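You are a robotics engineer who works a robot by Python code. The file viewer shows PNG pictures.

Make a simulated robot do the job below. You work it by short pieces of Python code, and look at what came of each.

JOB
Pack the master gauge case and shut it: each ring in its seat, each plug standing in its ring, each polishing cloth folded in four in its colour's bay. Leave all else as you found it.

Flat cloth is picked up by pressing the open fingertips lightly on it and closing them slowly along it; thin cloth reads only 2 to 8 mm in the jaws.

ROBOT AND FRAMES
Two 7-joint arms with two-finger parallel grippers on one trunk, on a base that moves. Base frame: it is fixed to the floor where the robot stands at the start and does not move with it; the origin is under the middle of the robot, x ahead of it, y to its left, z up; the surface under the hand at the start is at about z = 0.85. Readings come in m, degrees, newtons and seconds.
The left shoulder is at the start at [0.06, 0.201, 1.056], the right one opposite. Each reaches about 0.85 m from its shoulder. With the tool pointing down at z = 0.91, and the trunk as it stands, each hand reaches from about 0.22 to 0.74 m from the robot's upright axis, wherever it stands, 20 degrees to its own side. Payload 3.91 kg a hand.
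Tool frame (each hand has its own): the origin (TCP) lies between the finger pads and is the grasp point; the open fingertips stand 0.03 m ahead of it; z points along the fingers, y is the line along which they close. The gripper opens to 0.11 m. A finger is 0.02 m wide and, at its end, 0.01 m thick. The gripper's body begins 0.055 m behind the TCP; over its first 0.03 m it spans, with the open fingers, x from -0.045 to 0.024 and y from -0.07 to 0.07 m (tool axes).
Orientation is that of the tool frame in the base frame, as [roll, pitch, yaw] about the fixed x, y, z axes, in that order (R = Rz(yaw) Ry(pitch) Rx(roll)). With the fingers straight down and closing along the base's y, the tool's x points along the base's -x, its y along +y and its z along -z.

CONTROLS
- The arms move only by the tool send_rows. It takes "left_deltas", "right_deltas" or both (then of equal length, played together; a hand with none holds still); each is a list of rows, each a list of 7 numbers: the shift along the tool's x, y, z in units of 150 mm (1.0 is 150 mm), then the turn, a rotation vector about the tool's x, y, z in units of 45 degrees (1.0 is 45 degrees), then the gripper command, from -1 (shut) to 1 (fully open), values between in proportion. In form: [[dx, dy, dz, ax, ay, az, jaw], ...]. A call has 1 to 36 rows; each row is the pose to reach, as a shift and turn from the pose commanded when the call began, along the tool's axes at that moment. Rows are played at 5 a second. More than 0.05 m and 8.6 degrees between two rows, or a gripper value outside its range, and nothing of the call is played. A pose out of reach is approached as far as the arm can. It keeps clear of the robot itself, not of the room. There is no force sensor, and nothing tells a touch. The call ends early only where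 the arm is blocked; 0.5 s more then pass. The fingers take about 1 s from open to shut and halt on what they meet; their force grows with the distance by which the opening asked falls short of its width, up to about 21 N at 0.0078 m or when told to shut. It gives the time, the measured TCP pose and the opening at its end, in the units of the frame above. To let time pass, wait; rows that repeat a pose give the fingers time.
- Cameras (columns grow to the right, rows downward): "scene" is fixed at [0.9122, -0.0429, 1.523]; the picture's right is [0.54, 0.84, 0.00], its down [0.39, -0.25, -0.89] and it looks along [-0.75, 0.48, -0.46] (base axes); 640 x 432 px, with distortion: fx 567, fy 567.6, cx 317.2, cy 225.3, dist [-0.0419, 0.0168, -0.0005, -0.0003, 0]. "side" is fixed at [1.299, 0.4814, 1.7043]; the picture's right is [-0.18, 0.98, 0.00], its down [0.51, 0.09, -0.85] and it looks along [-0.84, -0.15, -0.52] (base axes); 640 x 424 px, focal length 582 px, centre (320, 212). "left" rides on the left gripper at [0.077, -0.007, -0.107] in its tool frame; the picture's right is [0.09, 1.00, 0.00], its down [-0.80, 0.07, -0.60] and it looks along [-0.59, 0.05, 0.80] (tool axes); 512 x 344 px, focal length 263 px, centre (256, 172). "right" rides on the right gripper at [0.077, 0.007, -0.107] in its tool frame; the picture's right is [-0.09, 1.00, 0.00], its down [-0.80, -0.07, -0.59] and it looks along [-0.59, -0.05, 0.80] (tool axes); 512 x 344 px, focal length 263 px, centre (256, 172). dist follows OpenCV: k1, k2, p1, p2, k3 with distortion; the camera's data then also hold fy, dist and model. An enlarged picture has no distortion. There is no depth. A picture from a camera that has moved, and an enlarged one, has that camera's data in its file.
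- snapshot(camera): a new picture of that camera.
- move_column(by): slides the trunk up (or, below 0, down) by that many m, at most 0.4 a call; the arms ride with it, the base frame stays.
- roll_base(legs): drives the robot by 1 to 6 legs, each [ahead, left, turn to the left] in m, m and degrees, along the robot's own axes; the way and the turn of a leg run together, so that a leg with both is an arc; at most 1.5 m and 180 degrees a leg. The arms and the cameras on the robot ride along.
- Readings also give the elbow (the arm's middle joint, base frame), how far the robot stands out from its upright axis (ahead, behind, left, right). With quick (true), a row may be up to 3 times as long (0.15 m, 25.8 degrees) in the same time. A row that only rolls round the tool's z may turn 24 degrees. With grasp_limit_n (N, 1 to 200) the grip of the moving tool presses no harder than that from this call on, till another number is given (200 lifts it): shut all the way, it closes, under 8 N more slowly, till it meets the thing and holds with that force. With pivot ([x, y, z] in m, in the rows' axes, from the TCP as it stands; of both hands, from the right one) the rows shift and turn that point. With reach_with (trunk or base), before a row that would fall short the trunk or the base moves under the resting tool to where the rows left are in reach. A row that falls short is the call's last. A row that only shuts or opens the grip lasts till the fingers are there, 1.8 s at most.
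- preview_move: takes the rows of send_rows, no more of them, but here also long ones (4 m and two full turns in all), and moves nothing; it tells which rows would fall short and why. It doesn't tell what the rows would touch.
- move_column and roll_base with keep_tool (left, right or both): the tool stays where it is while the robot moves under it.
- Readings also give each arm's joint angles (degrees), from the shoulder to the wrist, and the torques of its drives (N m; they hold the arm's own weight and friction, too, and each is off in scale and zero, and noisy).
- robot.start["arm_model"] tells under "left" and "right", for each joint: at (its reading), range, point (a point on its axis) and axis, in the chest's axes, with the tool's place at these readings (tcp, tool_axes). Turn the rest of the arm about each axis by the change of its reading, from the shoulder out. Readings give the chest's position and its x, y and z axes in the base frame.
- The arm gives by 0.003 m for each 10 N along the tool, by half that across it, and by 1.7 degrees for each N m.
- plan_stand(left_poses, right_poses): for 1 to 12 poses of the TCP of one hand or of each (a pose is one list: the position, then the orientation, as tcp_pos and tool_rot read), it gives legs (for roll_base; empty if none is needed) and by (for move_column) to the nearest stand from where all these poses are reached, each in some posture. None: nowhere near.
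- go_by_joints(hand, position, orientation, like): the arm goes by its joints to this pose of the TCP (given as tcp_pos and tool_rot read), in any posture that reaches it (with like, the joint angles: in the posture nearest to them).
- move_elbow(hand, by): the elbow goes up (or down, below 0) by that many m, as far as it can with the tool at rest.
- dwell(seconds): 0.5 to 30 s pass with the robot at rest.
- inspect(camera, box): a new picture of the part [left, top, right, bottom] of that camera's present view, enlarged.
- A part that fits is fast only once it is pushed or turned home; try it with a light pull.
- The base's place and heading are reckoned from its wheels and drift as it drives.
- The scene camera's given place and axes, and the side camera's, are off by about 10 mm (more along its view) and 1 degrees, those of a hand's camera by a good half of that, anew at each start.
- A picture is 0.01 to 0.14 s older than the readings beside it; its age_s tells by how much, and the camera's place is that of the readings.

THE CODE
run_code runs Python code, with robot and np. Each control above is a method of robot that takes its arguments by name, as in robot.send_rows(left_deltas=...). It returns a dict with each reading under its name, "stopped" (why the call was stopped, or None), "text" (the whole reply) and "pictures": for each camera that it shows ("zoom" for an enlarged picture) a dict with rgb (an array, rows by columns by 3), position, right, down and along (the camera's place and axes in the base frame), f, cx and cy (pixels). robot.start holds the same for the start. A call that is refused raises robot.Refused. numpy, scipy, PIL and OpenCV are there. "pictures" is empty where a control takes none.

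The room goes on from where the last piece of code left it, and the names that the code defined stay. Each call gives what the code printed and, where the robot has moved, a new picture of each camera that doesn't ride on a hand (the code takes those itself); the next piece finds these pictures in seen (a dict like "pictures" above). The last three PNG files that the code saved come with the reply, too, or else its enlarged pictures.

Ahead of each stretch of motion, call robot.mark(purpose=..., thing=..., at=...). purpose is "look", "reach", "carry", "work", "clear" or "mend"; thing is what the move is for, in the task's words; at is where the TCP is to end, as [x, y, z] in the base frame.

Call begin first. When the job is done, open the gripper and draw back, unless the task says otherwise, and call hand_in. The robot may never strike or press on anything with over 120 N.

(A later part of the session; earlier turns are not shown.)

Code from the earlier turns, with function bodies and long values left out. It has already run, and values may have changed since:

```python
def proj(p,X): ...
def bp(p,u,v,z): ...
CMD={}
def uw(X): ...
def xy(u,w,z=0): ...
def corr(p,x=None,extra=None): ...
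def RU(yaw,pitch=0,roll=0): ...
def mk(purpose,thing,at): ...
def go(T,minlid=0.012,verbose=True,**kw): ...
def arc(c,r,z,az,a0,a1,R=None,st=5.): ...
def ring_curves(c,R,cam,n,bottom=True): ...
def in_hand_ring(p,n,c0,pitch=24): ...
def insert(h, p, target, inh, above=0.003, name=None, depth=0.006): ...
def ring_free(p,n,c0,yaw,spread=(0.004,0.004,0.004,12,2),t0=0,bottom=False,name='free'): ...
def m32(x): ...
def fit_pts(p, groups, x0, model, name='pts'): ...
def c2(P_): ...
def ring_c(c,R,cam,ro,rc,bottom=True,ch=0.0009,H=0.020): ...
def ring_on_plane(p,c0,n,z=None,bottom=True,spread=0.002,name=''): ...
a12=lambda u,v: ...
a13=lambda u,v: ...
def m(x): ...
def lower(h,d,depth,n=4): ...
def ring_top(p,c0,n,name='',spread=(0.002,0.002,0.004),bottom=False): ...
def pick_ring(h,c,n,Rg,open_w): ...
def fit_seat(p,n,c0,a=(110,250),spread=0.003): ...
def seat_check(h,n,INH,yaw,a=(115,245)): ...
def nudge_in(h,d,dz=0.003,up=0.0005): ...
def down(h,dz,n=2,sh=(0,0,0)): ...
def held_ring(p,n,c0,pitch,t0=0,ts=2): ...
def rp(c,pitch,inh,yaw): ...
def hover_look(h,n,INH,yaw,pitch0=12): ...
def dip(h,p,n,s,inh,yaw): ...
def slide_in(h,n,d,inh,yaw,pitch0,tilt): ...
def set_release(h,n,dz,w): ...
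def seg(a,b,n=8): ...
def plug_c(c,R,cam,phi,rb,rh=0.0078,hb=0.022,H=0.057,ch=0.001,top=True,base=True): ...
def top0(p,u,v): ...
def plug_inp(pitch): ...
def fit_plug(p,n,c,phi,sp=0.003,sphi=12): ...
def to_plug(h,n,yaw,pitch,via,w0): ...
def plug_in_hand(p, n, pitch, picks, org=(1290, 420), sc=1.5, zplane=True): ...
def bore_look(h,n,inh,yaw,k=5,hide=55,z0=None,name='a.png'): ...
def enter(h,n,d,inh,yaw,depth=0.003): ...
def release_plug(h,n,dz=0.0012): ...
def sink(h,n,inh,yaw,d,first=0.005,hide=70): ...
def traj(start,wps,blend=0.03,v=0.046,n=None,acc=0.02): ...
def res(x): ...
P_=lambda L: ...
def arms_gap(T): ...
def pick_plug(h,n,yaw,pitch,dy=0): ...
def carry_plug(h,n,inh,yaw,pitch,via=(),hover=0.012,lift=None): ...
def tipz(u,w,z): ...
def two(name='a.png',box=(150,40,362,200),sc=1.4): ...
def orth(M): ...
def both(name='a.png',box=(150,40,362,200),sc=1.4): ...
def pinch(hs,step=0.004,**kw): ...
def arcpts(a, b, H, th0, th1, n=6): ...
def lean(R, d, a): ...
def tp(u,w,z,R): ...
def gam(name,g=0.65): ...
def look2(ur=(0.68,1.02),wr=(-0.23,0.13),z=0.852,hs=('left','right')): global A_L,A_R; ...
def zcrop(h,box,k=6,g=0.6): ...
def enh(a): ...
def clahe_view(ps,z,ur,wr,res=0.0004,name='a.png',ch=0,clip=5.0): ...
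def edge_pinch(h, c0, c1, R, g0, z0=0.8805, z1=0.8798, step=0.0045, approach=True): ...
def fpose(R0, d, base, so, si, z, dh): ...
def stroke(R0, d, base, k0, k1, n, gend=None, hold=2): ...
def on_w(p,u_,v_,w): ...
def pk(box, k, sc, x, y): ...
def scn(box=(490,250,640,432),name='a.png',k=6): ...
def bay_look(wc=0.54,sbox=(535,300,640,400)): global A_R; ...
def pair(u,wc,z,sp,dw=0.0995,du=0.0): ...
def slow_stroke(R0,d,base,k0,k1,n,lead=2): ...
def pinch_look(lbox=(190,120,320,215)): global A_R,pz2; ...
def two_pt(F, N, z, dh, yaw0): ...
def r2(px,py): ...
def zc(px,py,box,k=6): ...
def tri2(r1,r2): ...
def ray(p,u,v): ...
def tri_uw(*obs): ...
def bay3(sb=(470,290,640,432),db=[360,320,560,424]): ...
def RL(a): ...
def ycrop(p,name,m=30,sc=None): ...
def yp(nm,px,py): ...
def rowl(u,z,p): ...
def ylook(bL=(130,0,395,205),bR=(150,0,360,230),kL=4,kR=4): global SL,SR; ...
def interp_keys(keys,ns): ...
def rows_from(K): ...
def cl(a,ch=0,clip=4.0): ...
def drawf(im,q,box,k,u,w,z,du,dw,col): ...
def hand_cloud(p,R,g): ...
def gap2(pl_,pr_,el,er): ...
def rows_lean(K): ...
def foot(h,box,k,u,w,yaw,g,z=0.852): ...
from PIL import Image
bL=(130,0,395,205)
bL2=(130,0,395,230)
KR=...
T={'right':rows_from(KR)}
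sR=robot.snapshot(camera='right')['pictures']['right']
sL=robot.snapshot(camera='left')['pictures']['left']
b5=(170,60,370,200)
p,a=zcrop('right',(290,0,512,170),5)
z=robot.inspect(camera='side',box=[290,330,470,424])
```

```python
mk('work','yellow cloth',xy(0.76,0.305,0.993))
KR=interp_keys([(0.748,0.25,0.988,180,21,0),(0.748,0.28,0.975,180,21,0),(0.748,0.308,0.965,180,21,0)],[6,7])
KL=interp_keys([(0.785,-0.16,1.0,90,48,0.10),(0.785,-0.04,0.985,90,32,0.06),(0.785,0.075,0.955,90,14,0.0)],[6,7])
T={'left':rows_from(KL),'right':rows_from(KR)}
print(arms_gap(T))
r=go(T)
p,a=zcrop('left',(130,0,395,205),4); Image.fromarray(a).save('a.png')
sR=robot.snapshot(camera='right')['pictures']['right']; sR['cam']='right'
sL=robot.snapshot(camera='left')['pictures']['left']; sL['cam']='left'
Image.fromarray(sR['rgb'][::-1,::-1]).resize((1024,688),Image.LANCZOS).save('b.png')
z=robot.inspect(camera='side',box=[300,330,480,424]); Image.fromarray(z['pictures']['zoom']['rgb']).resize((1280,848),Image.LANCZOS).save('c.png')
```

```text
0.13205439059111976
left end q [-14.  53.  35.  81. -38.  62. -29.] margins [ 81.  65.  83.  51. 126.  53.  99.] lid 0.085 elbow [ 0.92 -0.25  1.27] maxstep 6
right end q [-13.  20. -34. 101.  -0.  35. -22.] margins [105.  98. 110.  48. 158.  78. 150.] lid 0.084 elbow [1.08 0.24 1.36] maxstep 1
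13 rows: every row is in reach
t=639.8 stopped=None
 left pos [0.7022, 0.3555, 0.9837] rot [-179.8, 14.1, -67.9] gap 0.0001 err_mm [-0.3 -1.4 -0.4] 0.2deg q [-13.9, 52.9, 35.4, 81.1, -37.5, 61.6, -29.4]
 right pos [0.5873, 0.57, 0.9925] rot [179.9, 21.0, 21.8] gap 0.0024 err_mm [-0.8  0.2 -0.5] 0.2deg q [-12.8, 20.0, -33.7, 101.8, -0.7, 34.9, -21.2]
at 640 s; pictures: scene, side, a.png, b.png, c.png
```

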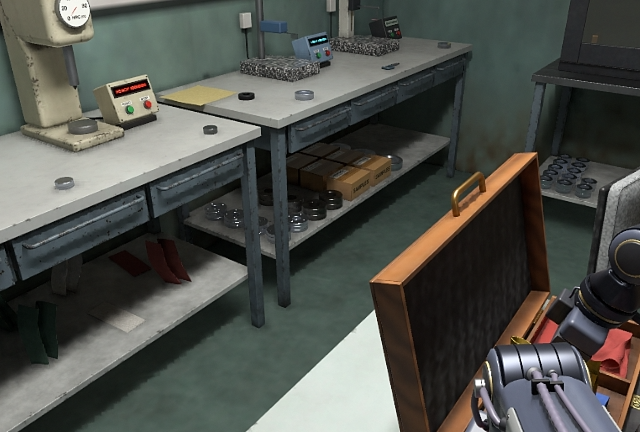

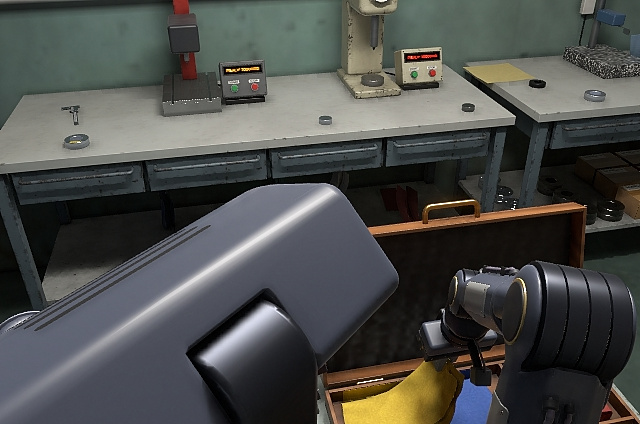

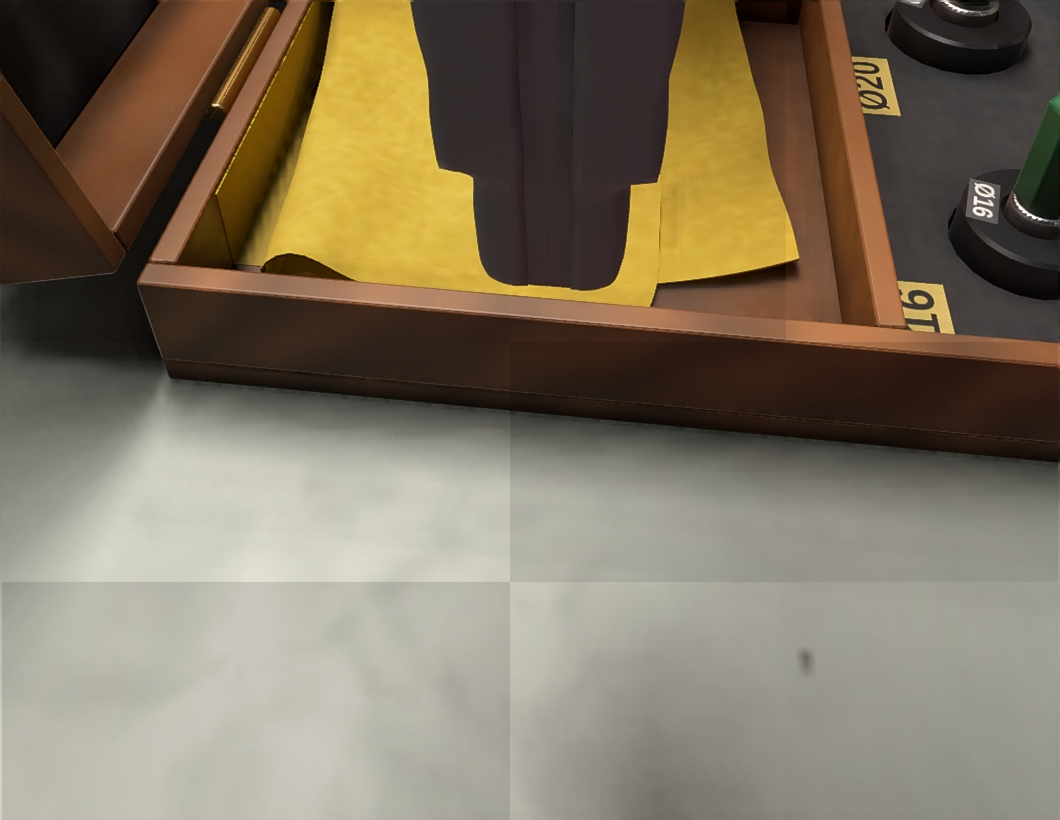

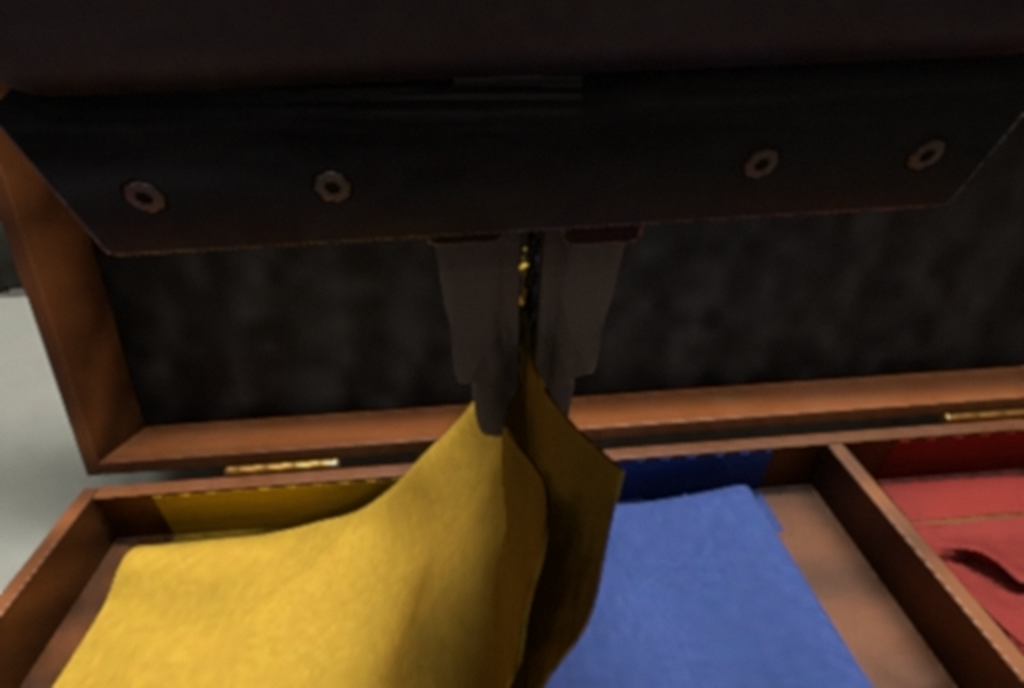

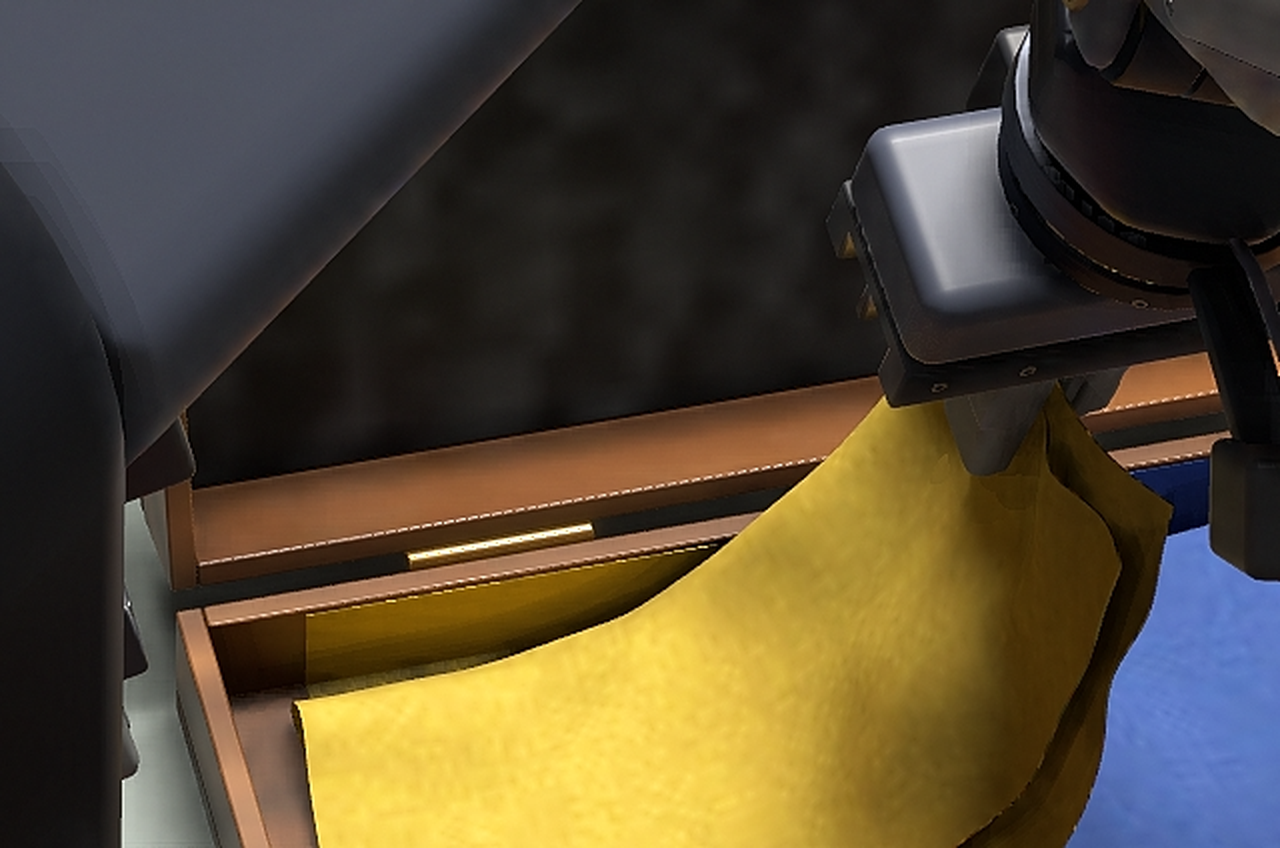

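```python
def B(S,px,z): return np.round(uw(bp(corr(S),px[0],px[1],z)),4)
try:
    for nm,px,z in [('R corner',(799,260),0.860),('R/L cross',(658,284),0.859),('L edge low',(652,305),0.859),('L edge hi',(661,185),0.860),('R edge hi',(738,10),0.862),('spine end',(262,270),0.863),('rim outer far',(138,280),0.885),('rim outer near',(1059,355),0.885),('rim inner far',(165,265),0.885),('rim inner near',(1059,338),0.885),('div top',(877,324),0.885),('div floor',(840,318),0.857)]:
        print(nm,B(sL,zc(*px,bL,4),z))
    for nm,px,z in [('spine end',(125,548),0.865),('L end',(85,628),0.859),('L end2',(55,686),0.859),('wall floor',(112,545),0.857),('wall floor2',(22,686),0.857)]:
        print('R cam',nm,B(sR,r2(*px),z))
except Exception as e:
    import traceback; traceback.print_exc()
p,a=zcrop('right',(380,0,512,110),6); Image.fromarray(a).save('a.png')
```

```text
R corner [0.8448 0.1658 0.86  ]
R/L cross [0.8065 0.1539 0.859 ]
L edge low [0.8051 0.1463 0.859 ]
L edge hi [0.807  0.1923 0.86  ]
R edge hi [0.834  0.2877 0.862 ]
spine end [0.7026 0.1442 0.863 ]
rim outer far [0.6848 0.1184 0.885 ]
rim outer near [0.893  0.1179 0.885 ]
rim inner far [0.6891 0.1236 0.885 ]
rim inner near [0.8944 0.1229 0.885 ]
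div top [0.8541 0.1228 0.885 ]
div floor [0.8544 0.1487 0.857 ]
R cam spine end [0.7014 0.133  0.865 ]
R cam L end [0.734  0.1319 0.859 ]
R cam L end2 [0.7557 0.1338 0.859 ]
R cam wall floor [0.6923 0.1192 0.857 ]
R cam wall floor2 [0.7533 0.1197 0.857 ]
at 640 s; pictures: a.png
```

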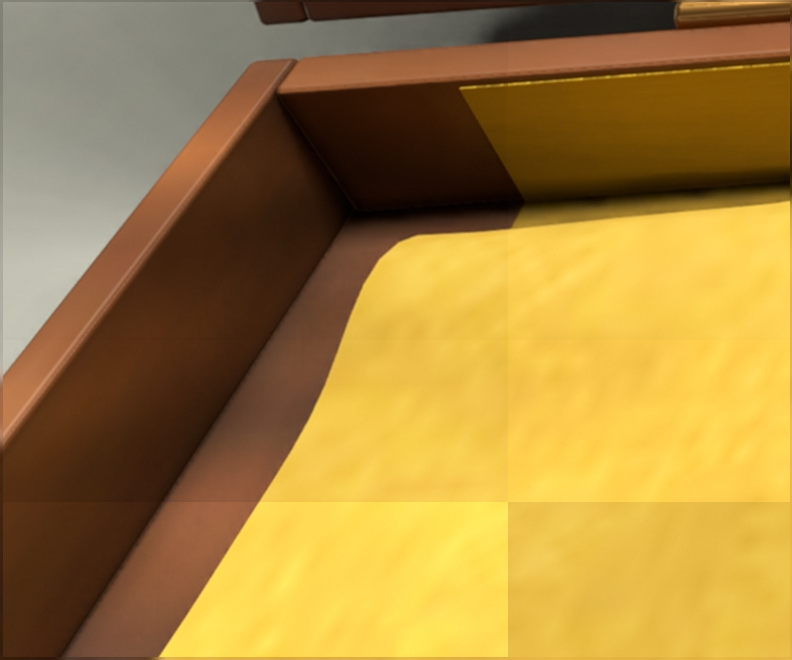

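```python
mk('mend','yellow cloth',xy(0.825,0.148,0.888))
KL=list(interp_keys([(0.785,0.075,0.955,90,14,0.0),(0.788,0.135,0.915,90,18,0),(0.789,0.150,0.875,90,18,0),(0.789,0.1505,0.8595,90,18,0)],[3,3,3]))
KL+= [(0.789,0.1505,0.8595,90,18,0)]
KL+= [(0.789+0.018*s,0.1505+0.0035*s,0.8595,90,18,0) for s in (0.2,0.45,0.75,1.0)]
T={'left':rows_from(KL)}
print(arms_gap({'left':T['left'],'right':[CMD['right']]*len(KL)}))
r=go(T)
p,a=zcrop('left',(60,0,460,205),3); Image.fromarray(a).save('a.png')
sR=robot.snapshot(camera='right')['pictures']['right']; sR['cam']='right'
sL=robot.snapshot(camera='left')['pictures']['left']; sL['cam']='left'
Image.fromarray(sR['rgb'][::-1,::-1]).resize((1024,688),Image.LANCZOS).save('b.png')
```

```text
0.07833884770121938
left end q [-21.  66.  31.  80. -43.  47. -22.] margins [108.  50. 112.  72. 121.  56. 144.] lid 0.059 elbow [ 0.89 -0.19  1.22] maxstep 3
14 rows: every row is in reach
t=643.0 stopped=None
 left pos [0.6925, 0.4363, 0.8909] rot [179.7, 18.0, -68.0] gap 0.0001 err_mm [-1.5 -0.2  2.9] 0.3deg q [-20.5, 66.2, 31.1, 79.5, -43.3, 47.4, -21.8]
at 643 s; pictures: scene, side, a.png, b.png
```

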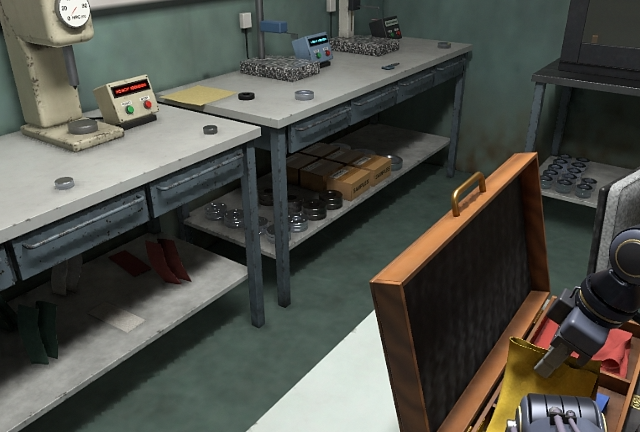

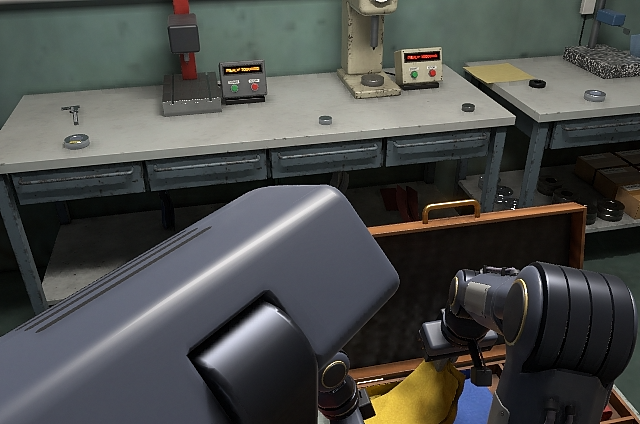

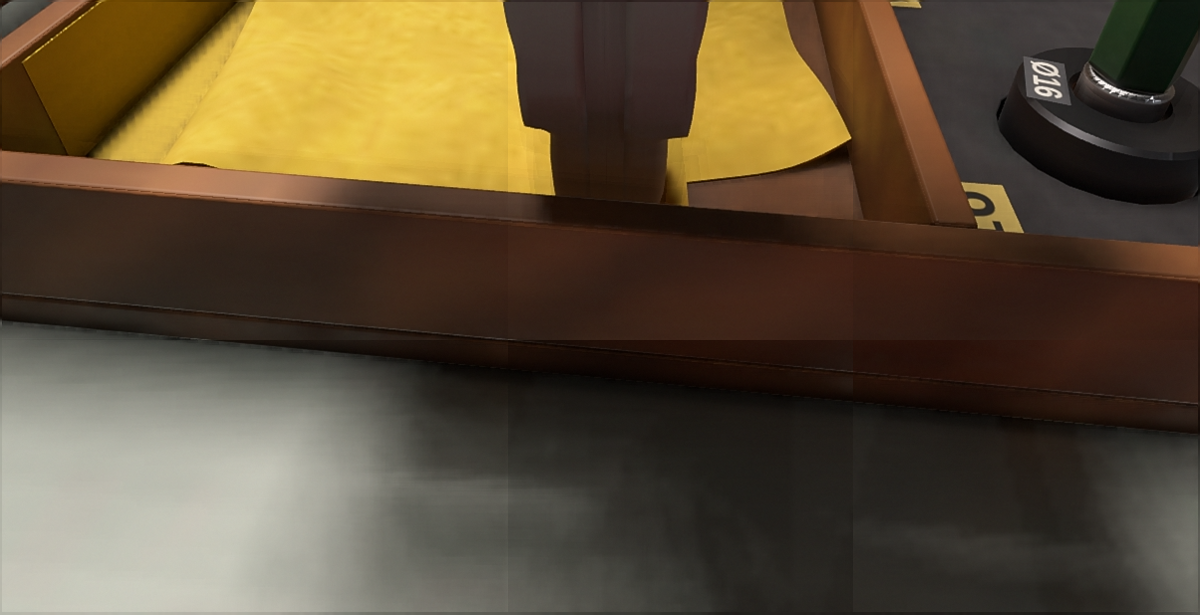

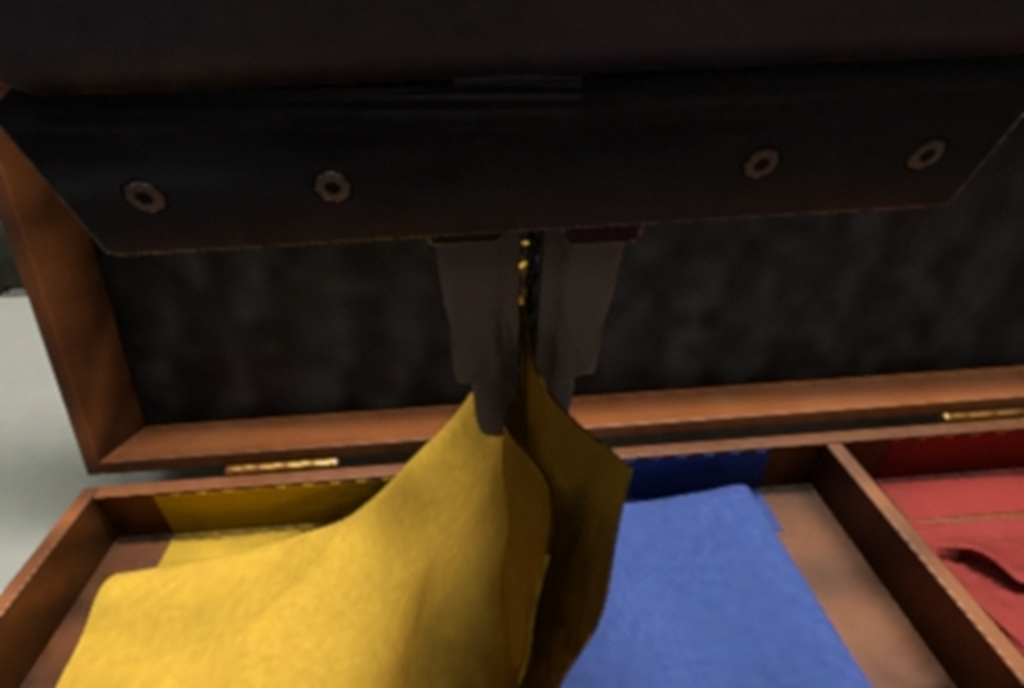

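```python
b3=(60,0,460,205)
for nm,px,z in [('R corner',(851,138),0.862),('R corner hi',(851,138),0.868),('R/L cross',(688,182),0.859),('L edge low',(688,203),0.859),('spine end',(172,163),0.863),('div floor',(862,218),0.857),('R edge hi',(783,5),0.86)]:
    print(nm,B(sL,zc(*px,b3,3),z))
for nm,px,z in [('spine end',(104,580),0.865),('L end2',(58,686),0.859)]:
    print('R cam',nm,B(sR,r2(*px),z))
p,a=zcrop('left',(150,90,330,215),6); Image.fromarray(a).save('a.png')
z=robot.inspect(camera='side',box=[330,350,470,424]); Image.fromarray(z['pictures']['zoom']['rgb']).resize((1280,848),Image.LANCZOS).save('c.png')
```

```text
R corner [0.8542 0.1706 0.862 ]
R corner hi [0.8518 0.1626 0.868 ]
R/L cross [0.8199 0.1563 0.859 ]
L edge low [0.8199 0.1501 0.859 ]
spine end [0.7185 0.1468 0.863 ]
div floor [0.8542 0.1515 0.857 ]
R edge hi [0.8461 0.2322 0.86  ]
R cam spine end [0.7185 0.1339 0.865 ]
R cam L end2 [0.7569 0.1363 0.859 ]
at 643 s; pictures: a.png, c.png
```

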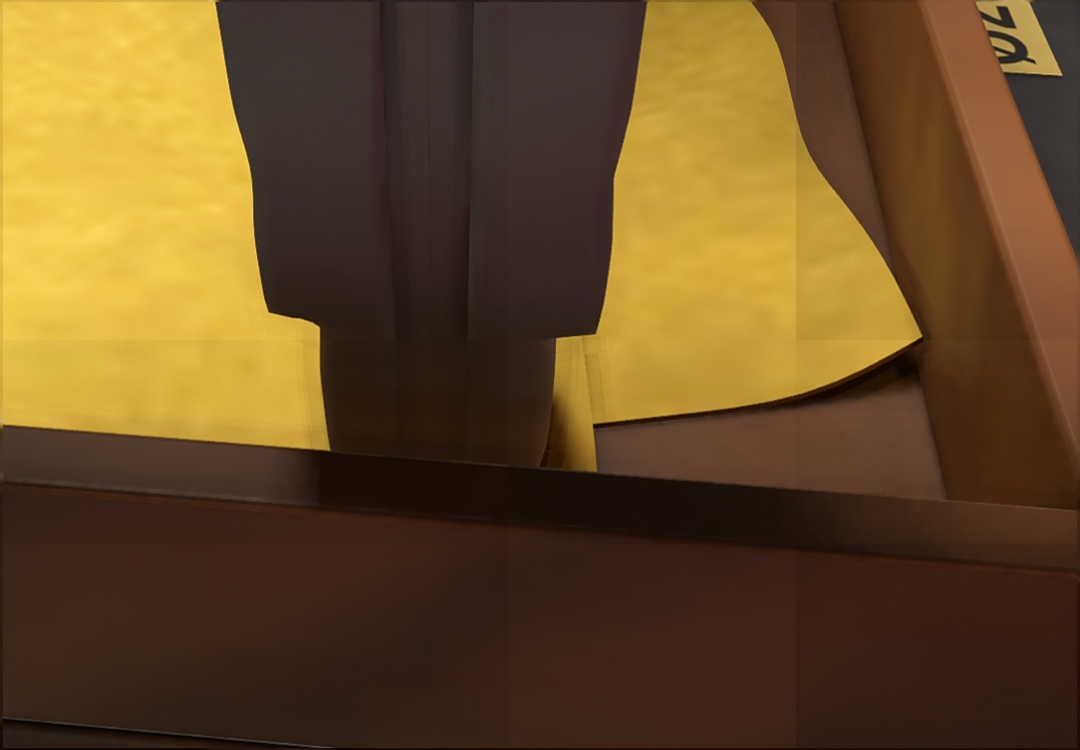

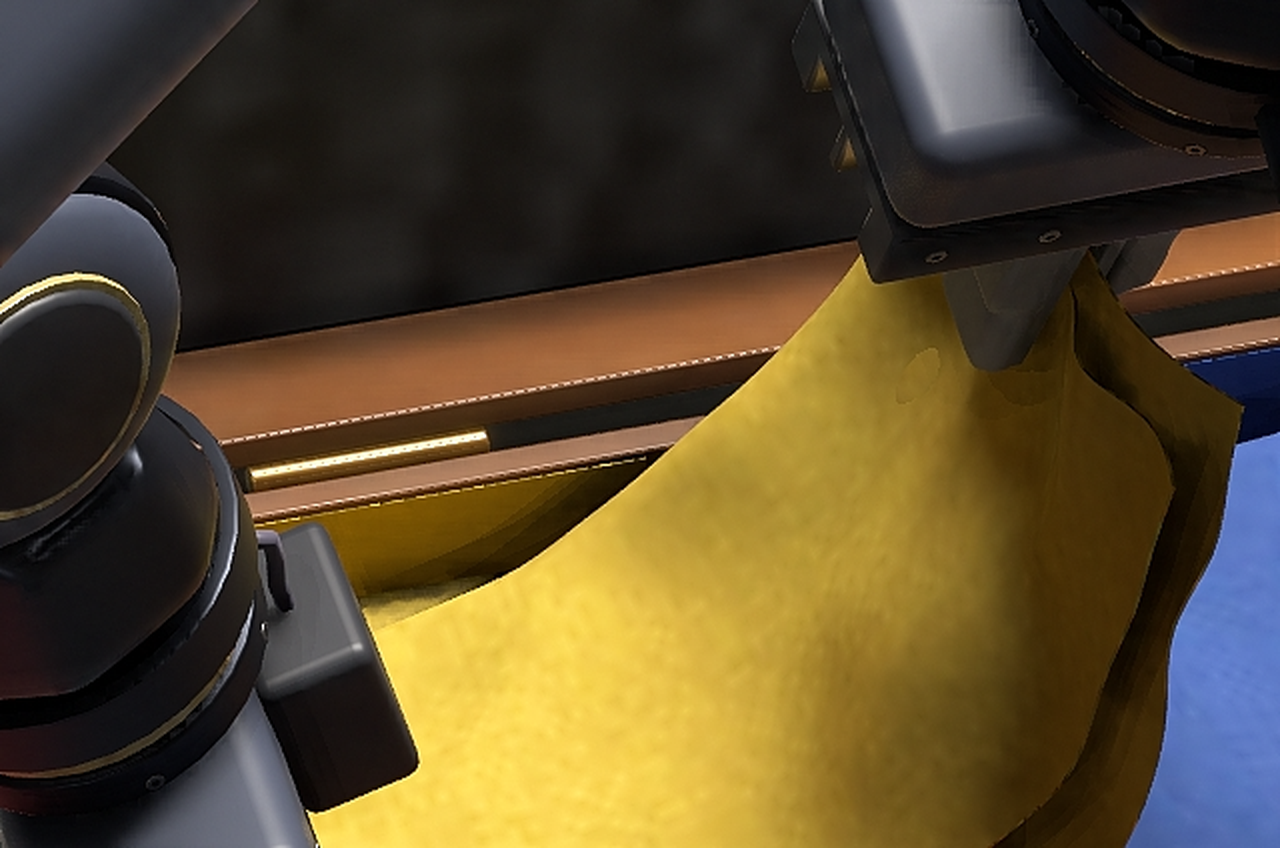

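```python
def tipc(A,Bc,pitch):
    # A,Bc: wanted contact points (centres of the two fingers' lower corners) -> tips centre, yaw, gap
    A=np.array(A);Bc=np.array(Bc); v=Bc-A; L=np.linalg.norm(v); c=v/L
    yaw=90+np.degrees(np.arctan2(c[1],c[0])); fdir=np.array([-c[1],c[0]])
    m=(A+Bc)/2+fdir*0.008*np.cos(np.radians(pitch))
    return m[0],m[1],yaw,L-0.010
u_,w_,y_,g_=tipc((0.791,0.143),(0.835,0.170),18); print(u_,w_,y_,g_)
KL=[(0.807-0.021*s,0.154-0.0035*s,0.8603,90,18,0) for s in (0.15,0.4,0.7,0.92,1.0)]
KL+=list(interp_keys([(0.786,0.1505,0.8603,90,18,0),(0.787,0.152,0.872,90,18,0),(0.797,0.158,0.893,104,18,0.022),(u_,w_,0.897,y_,18,g_)],[2,3,3]))
T={'left':rows_from(KL)}
print(arms_gap({'left':T['left'],'right':[CMD['right']]*len(KL)}))
r=go(T)
p,a=zcrop('left',b3,3); Image.fromarray(a).save('a.png')
sR=robot.snapshot(camera='right')['pictures']['right']; sR['cam']='right'
sL=robot.snapshot(camera='left')['pictures']['left']; sL['cam']='left'
Image.fromarray(sR['rgb'][::-1,::-1]).resize((1024,688),Image.LANCZOS).save('b.png')
```

```text
0.809020656127849 0.16298485668054224 121.53479190518836 0.04162363799656118
0.05800957378681613
left end q [-32.  59.  20.  83. -42.  43.  15.] margins [ 97.  50. 115.  69. 121.  64. 147.] lid 0.057 elbow [ 0.94 -0.16  1.27] maxstep 8
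13 rows: every row is in reach
t=646.0 stopped=None
 left pos [0.6964, 0.4505, 0.9272] rot [-179.9, 18.1, -36.1] gap 0.0421 err_mm [-0.1  1.8  1.7] 0.4deg q [-32.9, 58.8, 19.4, 82.6, -40.5, 43.4, 14.8]
at 646 s; pictures: scene, side, a.png, b.png
```

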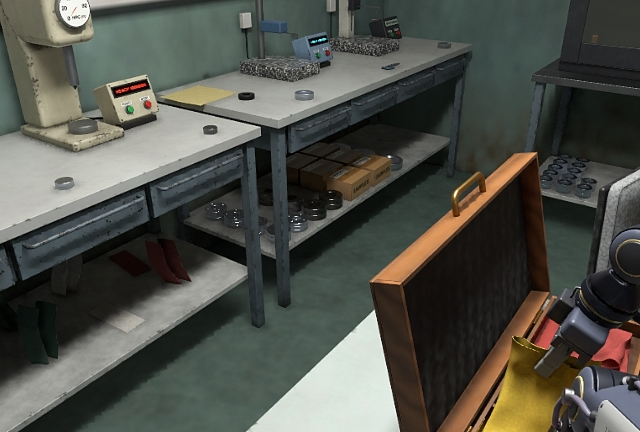

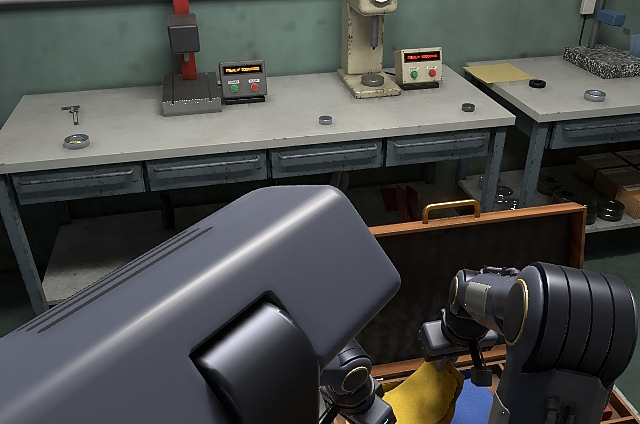

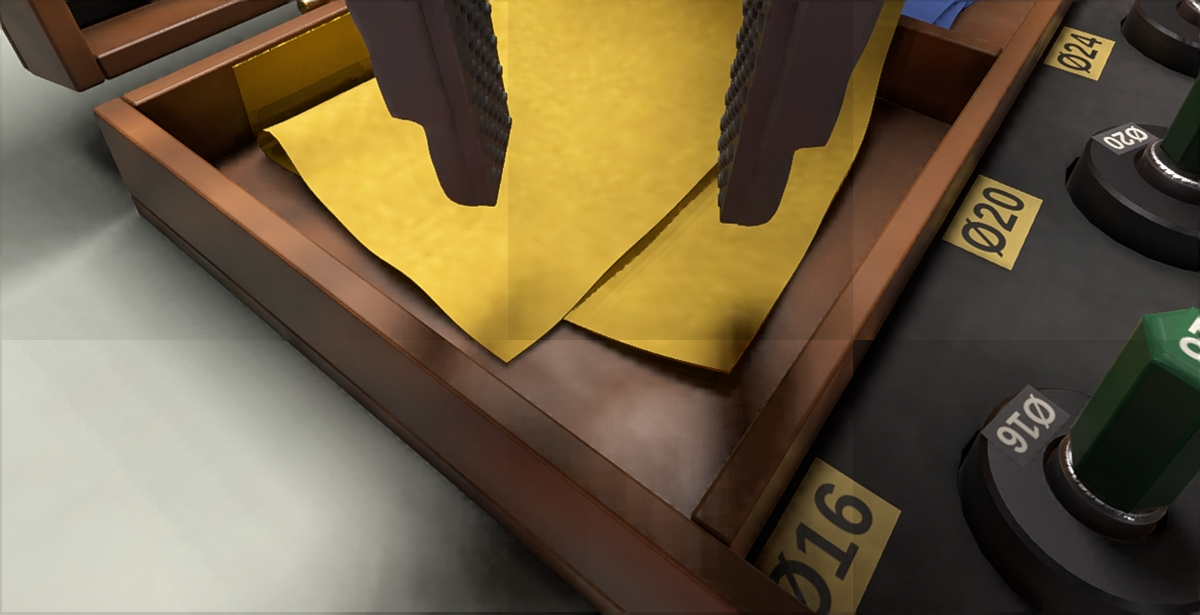

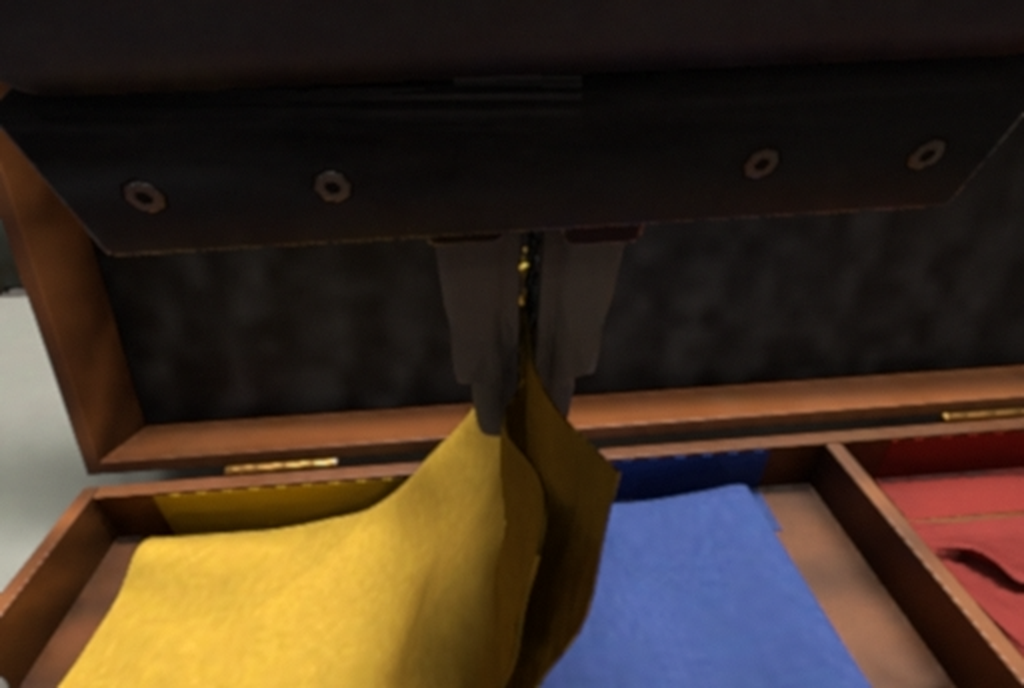

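```python
for nm,px,z in [('R corner',(728,373),0.860),('R/L cross',(563,319),0.859),('L corner',(507,362),0.859),('L end',(405,275),0.859),('L edge',(715,165),0.861),('R edge',(800,260),0.86),('spine end',(258,135),0.863),('rim inner',(692,519),0.885),('rim inner far',(123,97),0.885),('div inner hi',(1000,55),0.885)]:
    print(nm,B(sL,zc(*px,b3,3),z))
import cv2
def draw_pts(S,box,k,polys,name):
    p,a=zcrop(S['cam'],box,k); a=np.ascontiguousarray(a); q=corr(S)
    for P,col in polys:
        pts=[]
        for X in P:
            pr=proj(q,xy(*X)); pr=np.array(pr).ravel()
            pts.append(((box[2]-pr[0])*k,(box[3]-pr[1])*k))
        cv2.polylines(a,[np.round(np.array(pts)).astype(np.int32)],True,col,1)
    Image.fromarray(a).save(name)
def tipfaces(u,w,z,yaw,pitch,g):
    R=RU(yaw,pitch); t=xy(u,w,z); out=[]
    for s in (-1,1):
        out.append([uw(t+R[:,0]*x+R[:,1]*s*(g/2+y)) for x,y in ((-0.009,0),(0.009,0),(0.009,0.009),(-0.009,0.009))])
    return out
print(zc(0,0,b3,3))
F=tipfaces(u_,w_,0.8615,y_,18,g_); print(np.round(F,4))
draw_pts(sL,(160,40,360,190),6,[(f,(0,0,255)) for f in F],'a.png')
```

```text
R corner [0.8405 0.1646 0.86  ]
R/L cross [0.8038 0.155  0.859 ]
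L corner [0.8015 0.139  0.859 ]
L end [0.7661 0.1422 0.859 ]
L edge [0.8047 0.2204 0.861 ]
R edge [0.8387 0.2033 0.86  ]
spine end [0.6977 0.1499 0.863 ]
rim inner [0.8553 0.1222 0.885 ]
rim inner far [0.6869 0.1251 0.885 ]
div inner hi [0.8568 0.2867 0.885 ]
(460.0, 205.0)
[[[0.8223 0.1812 0.8643]
  [0.8312 0.1666 0.8587]
  [0.8389 0.1713 0.8587]
  [0.83   0.1859 0.8643]]

 [[0.7868 0.1594 0.8643]
  [0.7958 0.1448 0.8587]
  [0.7881 0.1401 0.8587]
  [0.7791 0.1547 0.8643]]]
at 646 s; pictures: a.png
```

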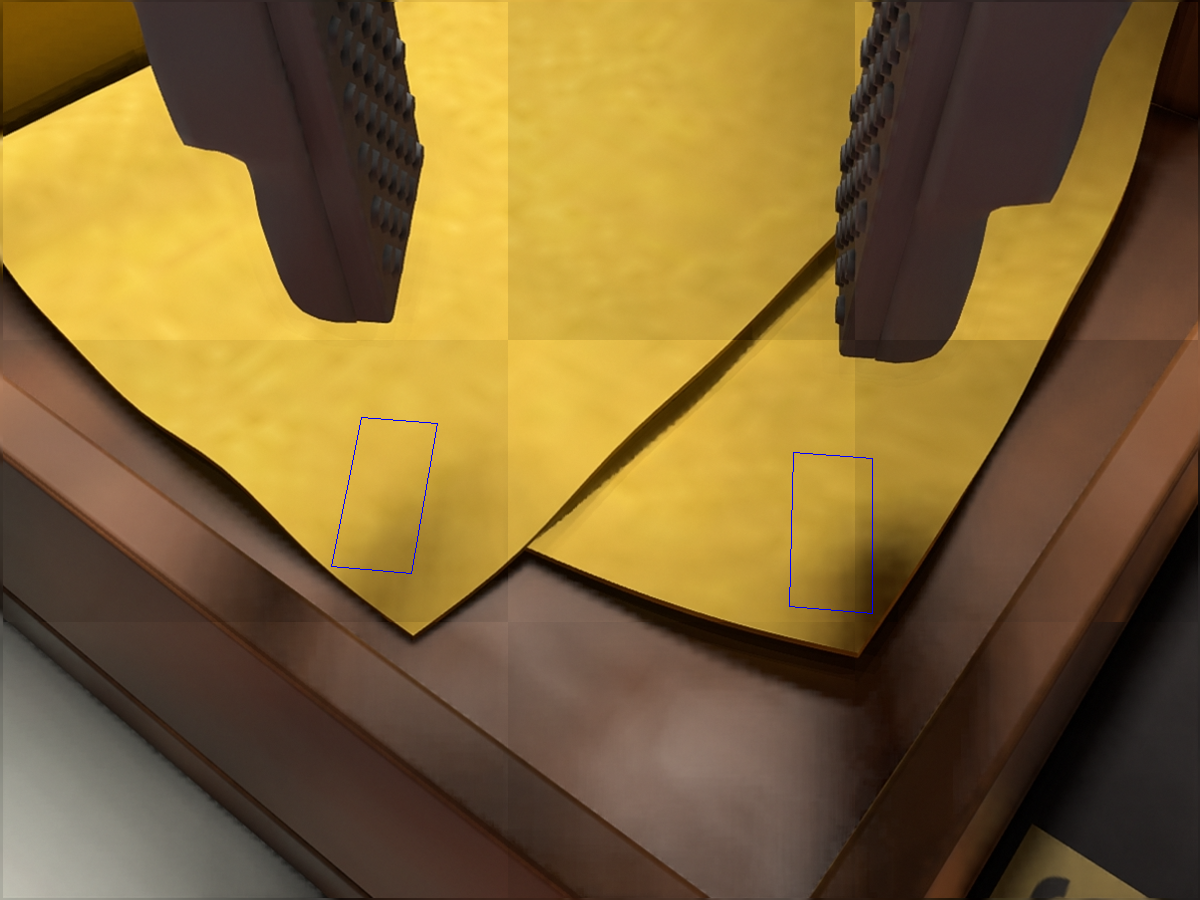

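```python
c=np.array([np.cos(np.radians(y_-90)),np.sin(np.radians(y_-90))])
uu,ww=u_+0.0005,w_+0.0003
KL=[(uu,ww,z,y_,18,g_) for z in (0.886,0.873,0.864,0.8608,0.8605)]
n=8
for i in range(1,n+1):
    s=i/n
    KL.append((uu+c[0]*0.003*s,ww+c[1]*0.003*s,0.8605,y_,18,g_-0.030*s))
T={'left':rows_from(KL)}
print(arms_gap({'left':T['left'],'right':[CMD['right']]*len(KL)}))
r=go(T)
p,a=zcrop('left',b3,3); Image.fromarray(a).save('a.png')
sR=robot.snapshot(camera='right')['pictures']['right']; sR['cam']='right'
sL=robot.snapshot(camera='left')['pictures']['left']; sL['cam']='left'
Image.fromarray(sR['rgb'][::-1,::-1]).resize((1024,688),Image.LANCZOS).save('b.png')
```

```text
0.06036870569461495
left end q [-33.  62.  17.  84. -43.  38.  17.] margins [ 96.  56. 128.  68. 121.  74. 155.] lid 0.083 elbow [ 0.93 -0.14  1.26] maxstep 2
13 rows: every row is in reach
t=650.8 stopped=None
 left pos [0.6977, 0.4501, 0.8905] rot [180.0, 18.1, -36.5] gap 0.0106 err_mm [-0.9 -1.4  1.5] 0.1deg q [-33.4, 62.1, 16.9, 83.8, -42.3, 38.5, 16.4]
at 651 s; pictures: scene, side, a.png, b.png
```

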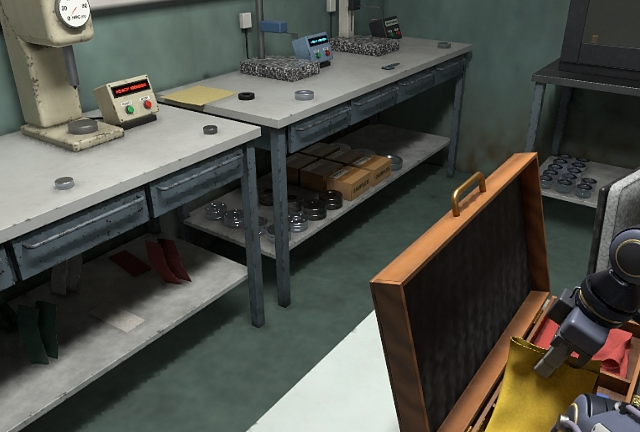

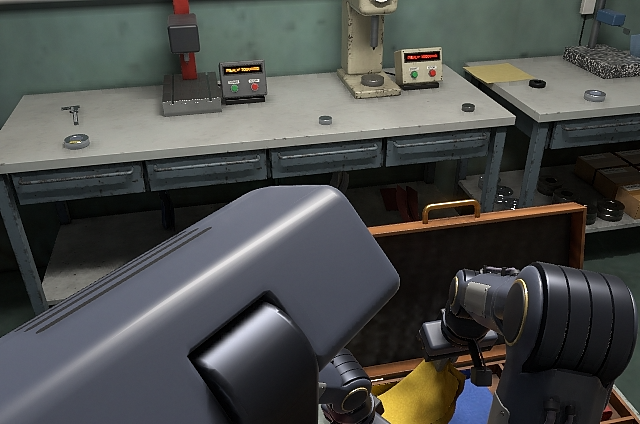

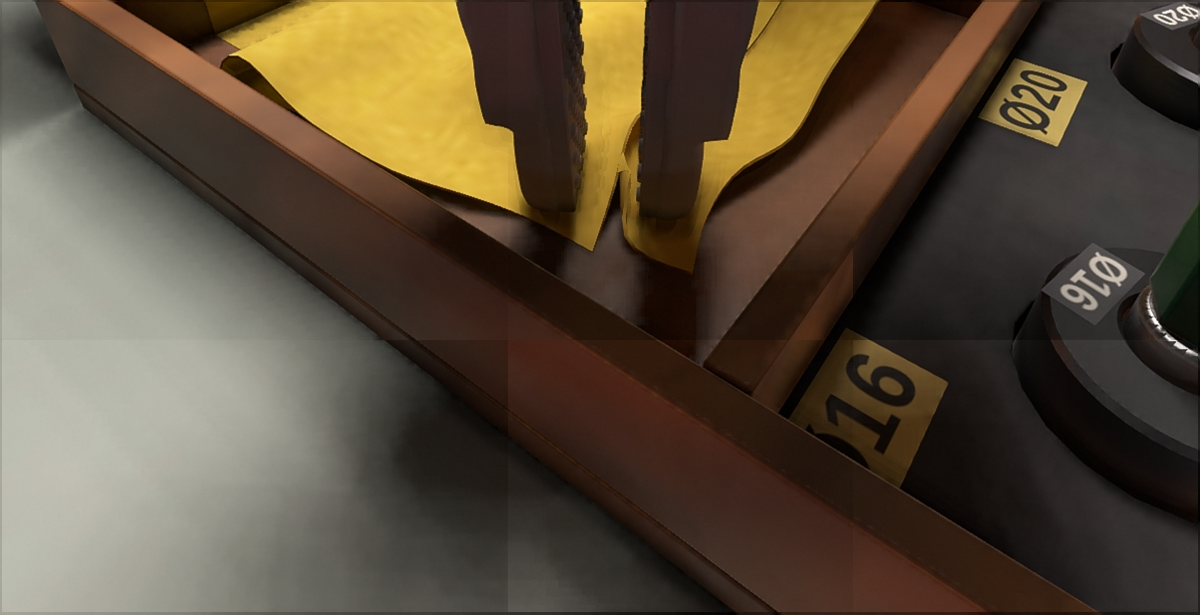

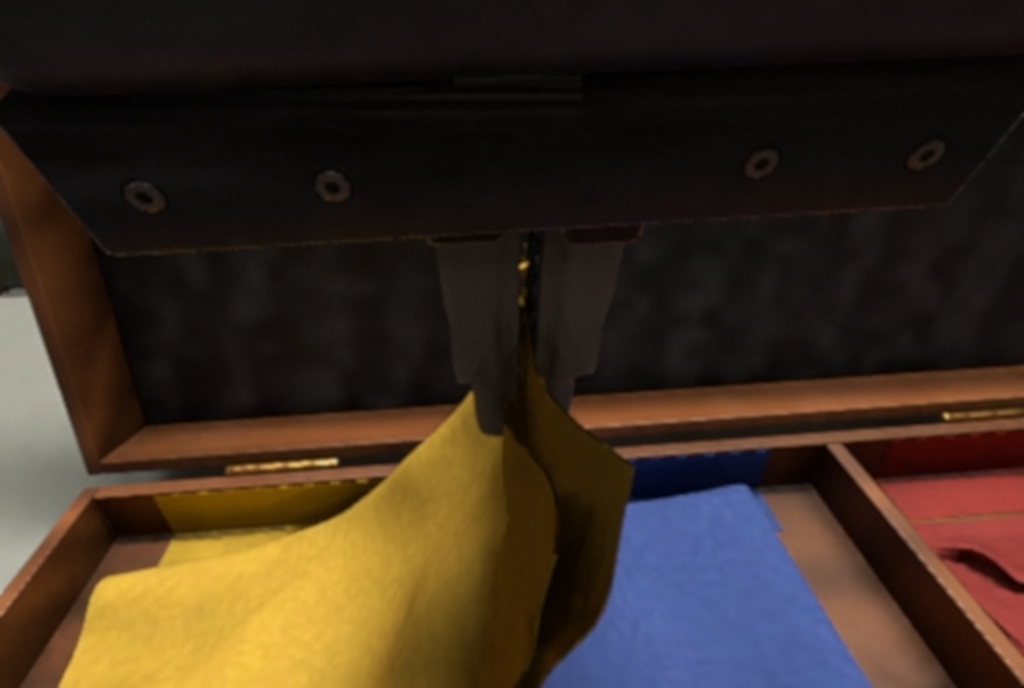

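```python
p,a=zcrop('left',(170,90,350,205),6); Image.fromarray(a).save('a.png')
for nm,px,z in [('R corner',(693,271),0.859),('L corner',(593,251),0.859),('spine end',(222,66),0.863),('R edge',(800,130),0.86),('R edge2',(860,25),0.86),('L edge',(765,25),0.861)]:
    print(nm,B(sL,zc(*px,b3,3),z))
z=robot.inspect(camera='side',box=[330,350,470,424]); Image.fromarray(z['pictures']['zoom']['rgb']).resize((1280,848),Image.LANCZOS).save('c.png')
```

```text
R corner [0.836  0.1557 0.859 ]
L corner [0.8188 0.1487 0.859 ]
spine end [0.716  0.1397 0.863 ]
R edge [0.8338 0.205  0.86  ]
R edge2 [0.8264 0.2587 0.86  ]
L edge [0.8067 0.2408 0.861 ]
at 651 s; pictures: a.png, c.png
```

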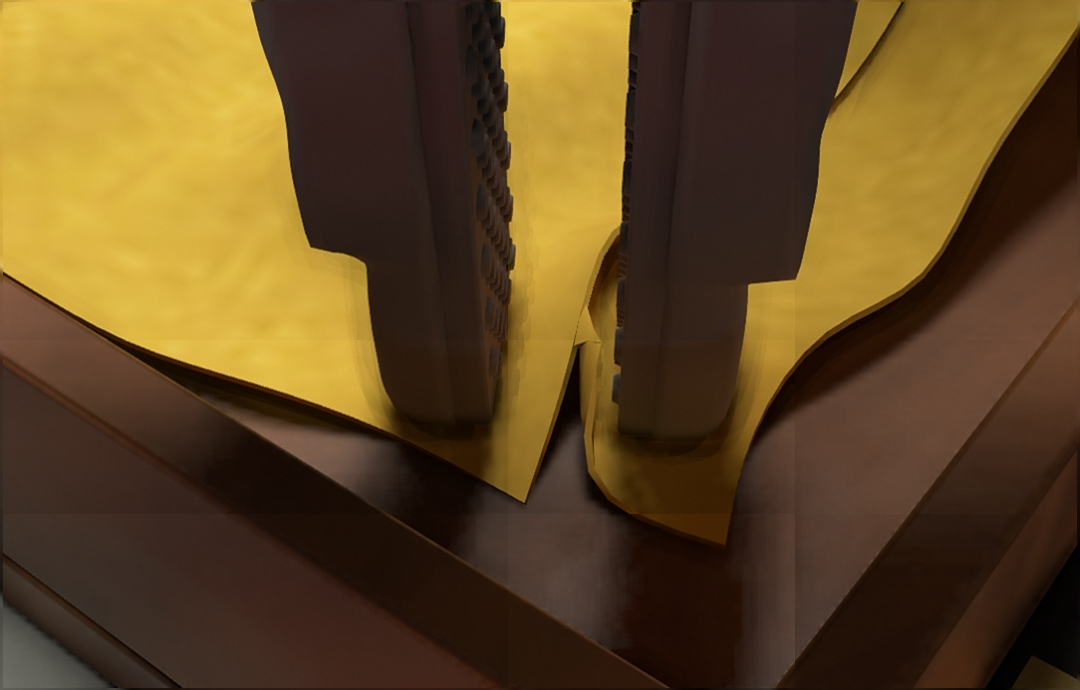

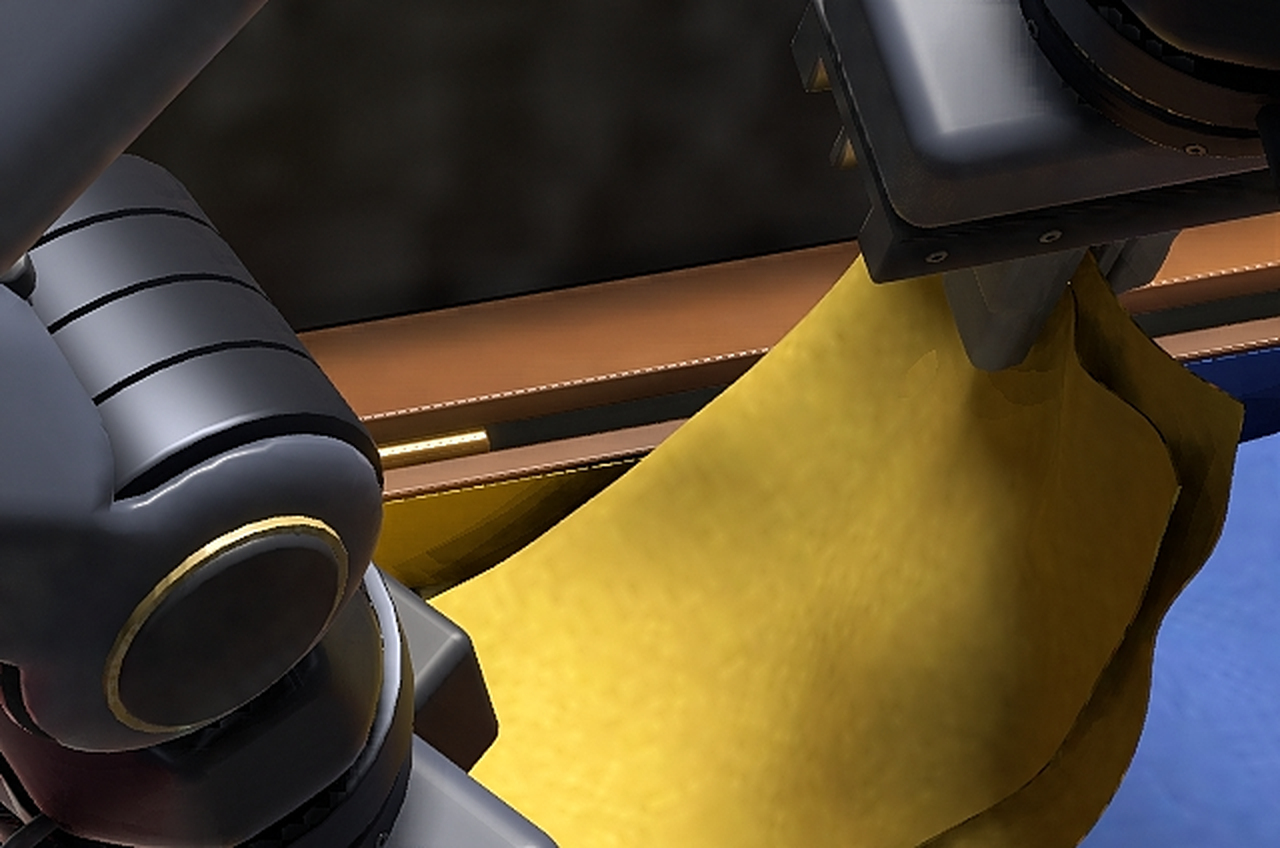

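```python
fd=np.array([-c[1],c[0]])
uc,wc=uu+c[0]*0.003,ww+c[1]*0.003
def at_pitch(u,w,p,g,z18=0.8605):
    df=0.0095*(np.cos(np.radians(p))-np.cos(np.radians(18))); dz=0.0095*(np.sin(np.radians(p))-np.sin(np.radians(18)))
    return (u+fd[0]*df,w+fd[1]*df,z18+dz,y_,p,g)
gq=CMD['left'][2]
KL=[at_pitch(uc,wc,p,gq,0.8608) for p in (21,25,29,33,36,37)]
T={'left':rows_from(KL)}
print(arms_gap({'left':T['left'],'right':[CMD['right']]*len(KL)}))
r=go(T)
p,a=zcrop('left',(170,90,350,205),6); Image.fromarray(a).save('a.png')
sR=robot.snapshot(camera='right')['pictures']['right']; sR['cam']='right'
sL=robot.snapshot(camera='left')['pictures']['left']; sL['cam']='left'
Image.fromarray(sR['rgb'][::-1,::-1]).resize((1024,688),Image.LANCZOS).save('b.png')
```

```text
0.07295311133178874
left end q [-45.  57.  -5. 101. -53.   0.  35.] margins [ 84.  57. 131.  51. 111.  82. 137.] lid 0.089 elbow [ 0.98 -0.12  1.3 ] maxstep 8
6 rows: every row is in reach
t=652.7 stopped=None
 left pos [0.7078, 0.4463, 0.89] rot [179.8, 37.2, -36.7] gap 0.0146 err_mm [0.9 0.8 2.5] 0.3deg q [-45.1, 56.4, -4.9, 101.0, -51.8, 0.5, 34.1]
at 653 s; pictures: scene, side, a.png, b.png
```

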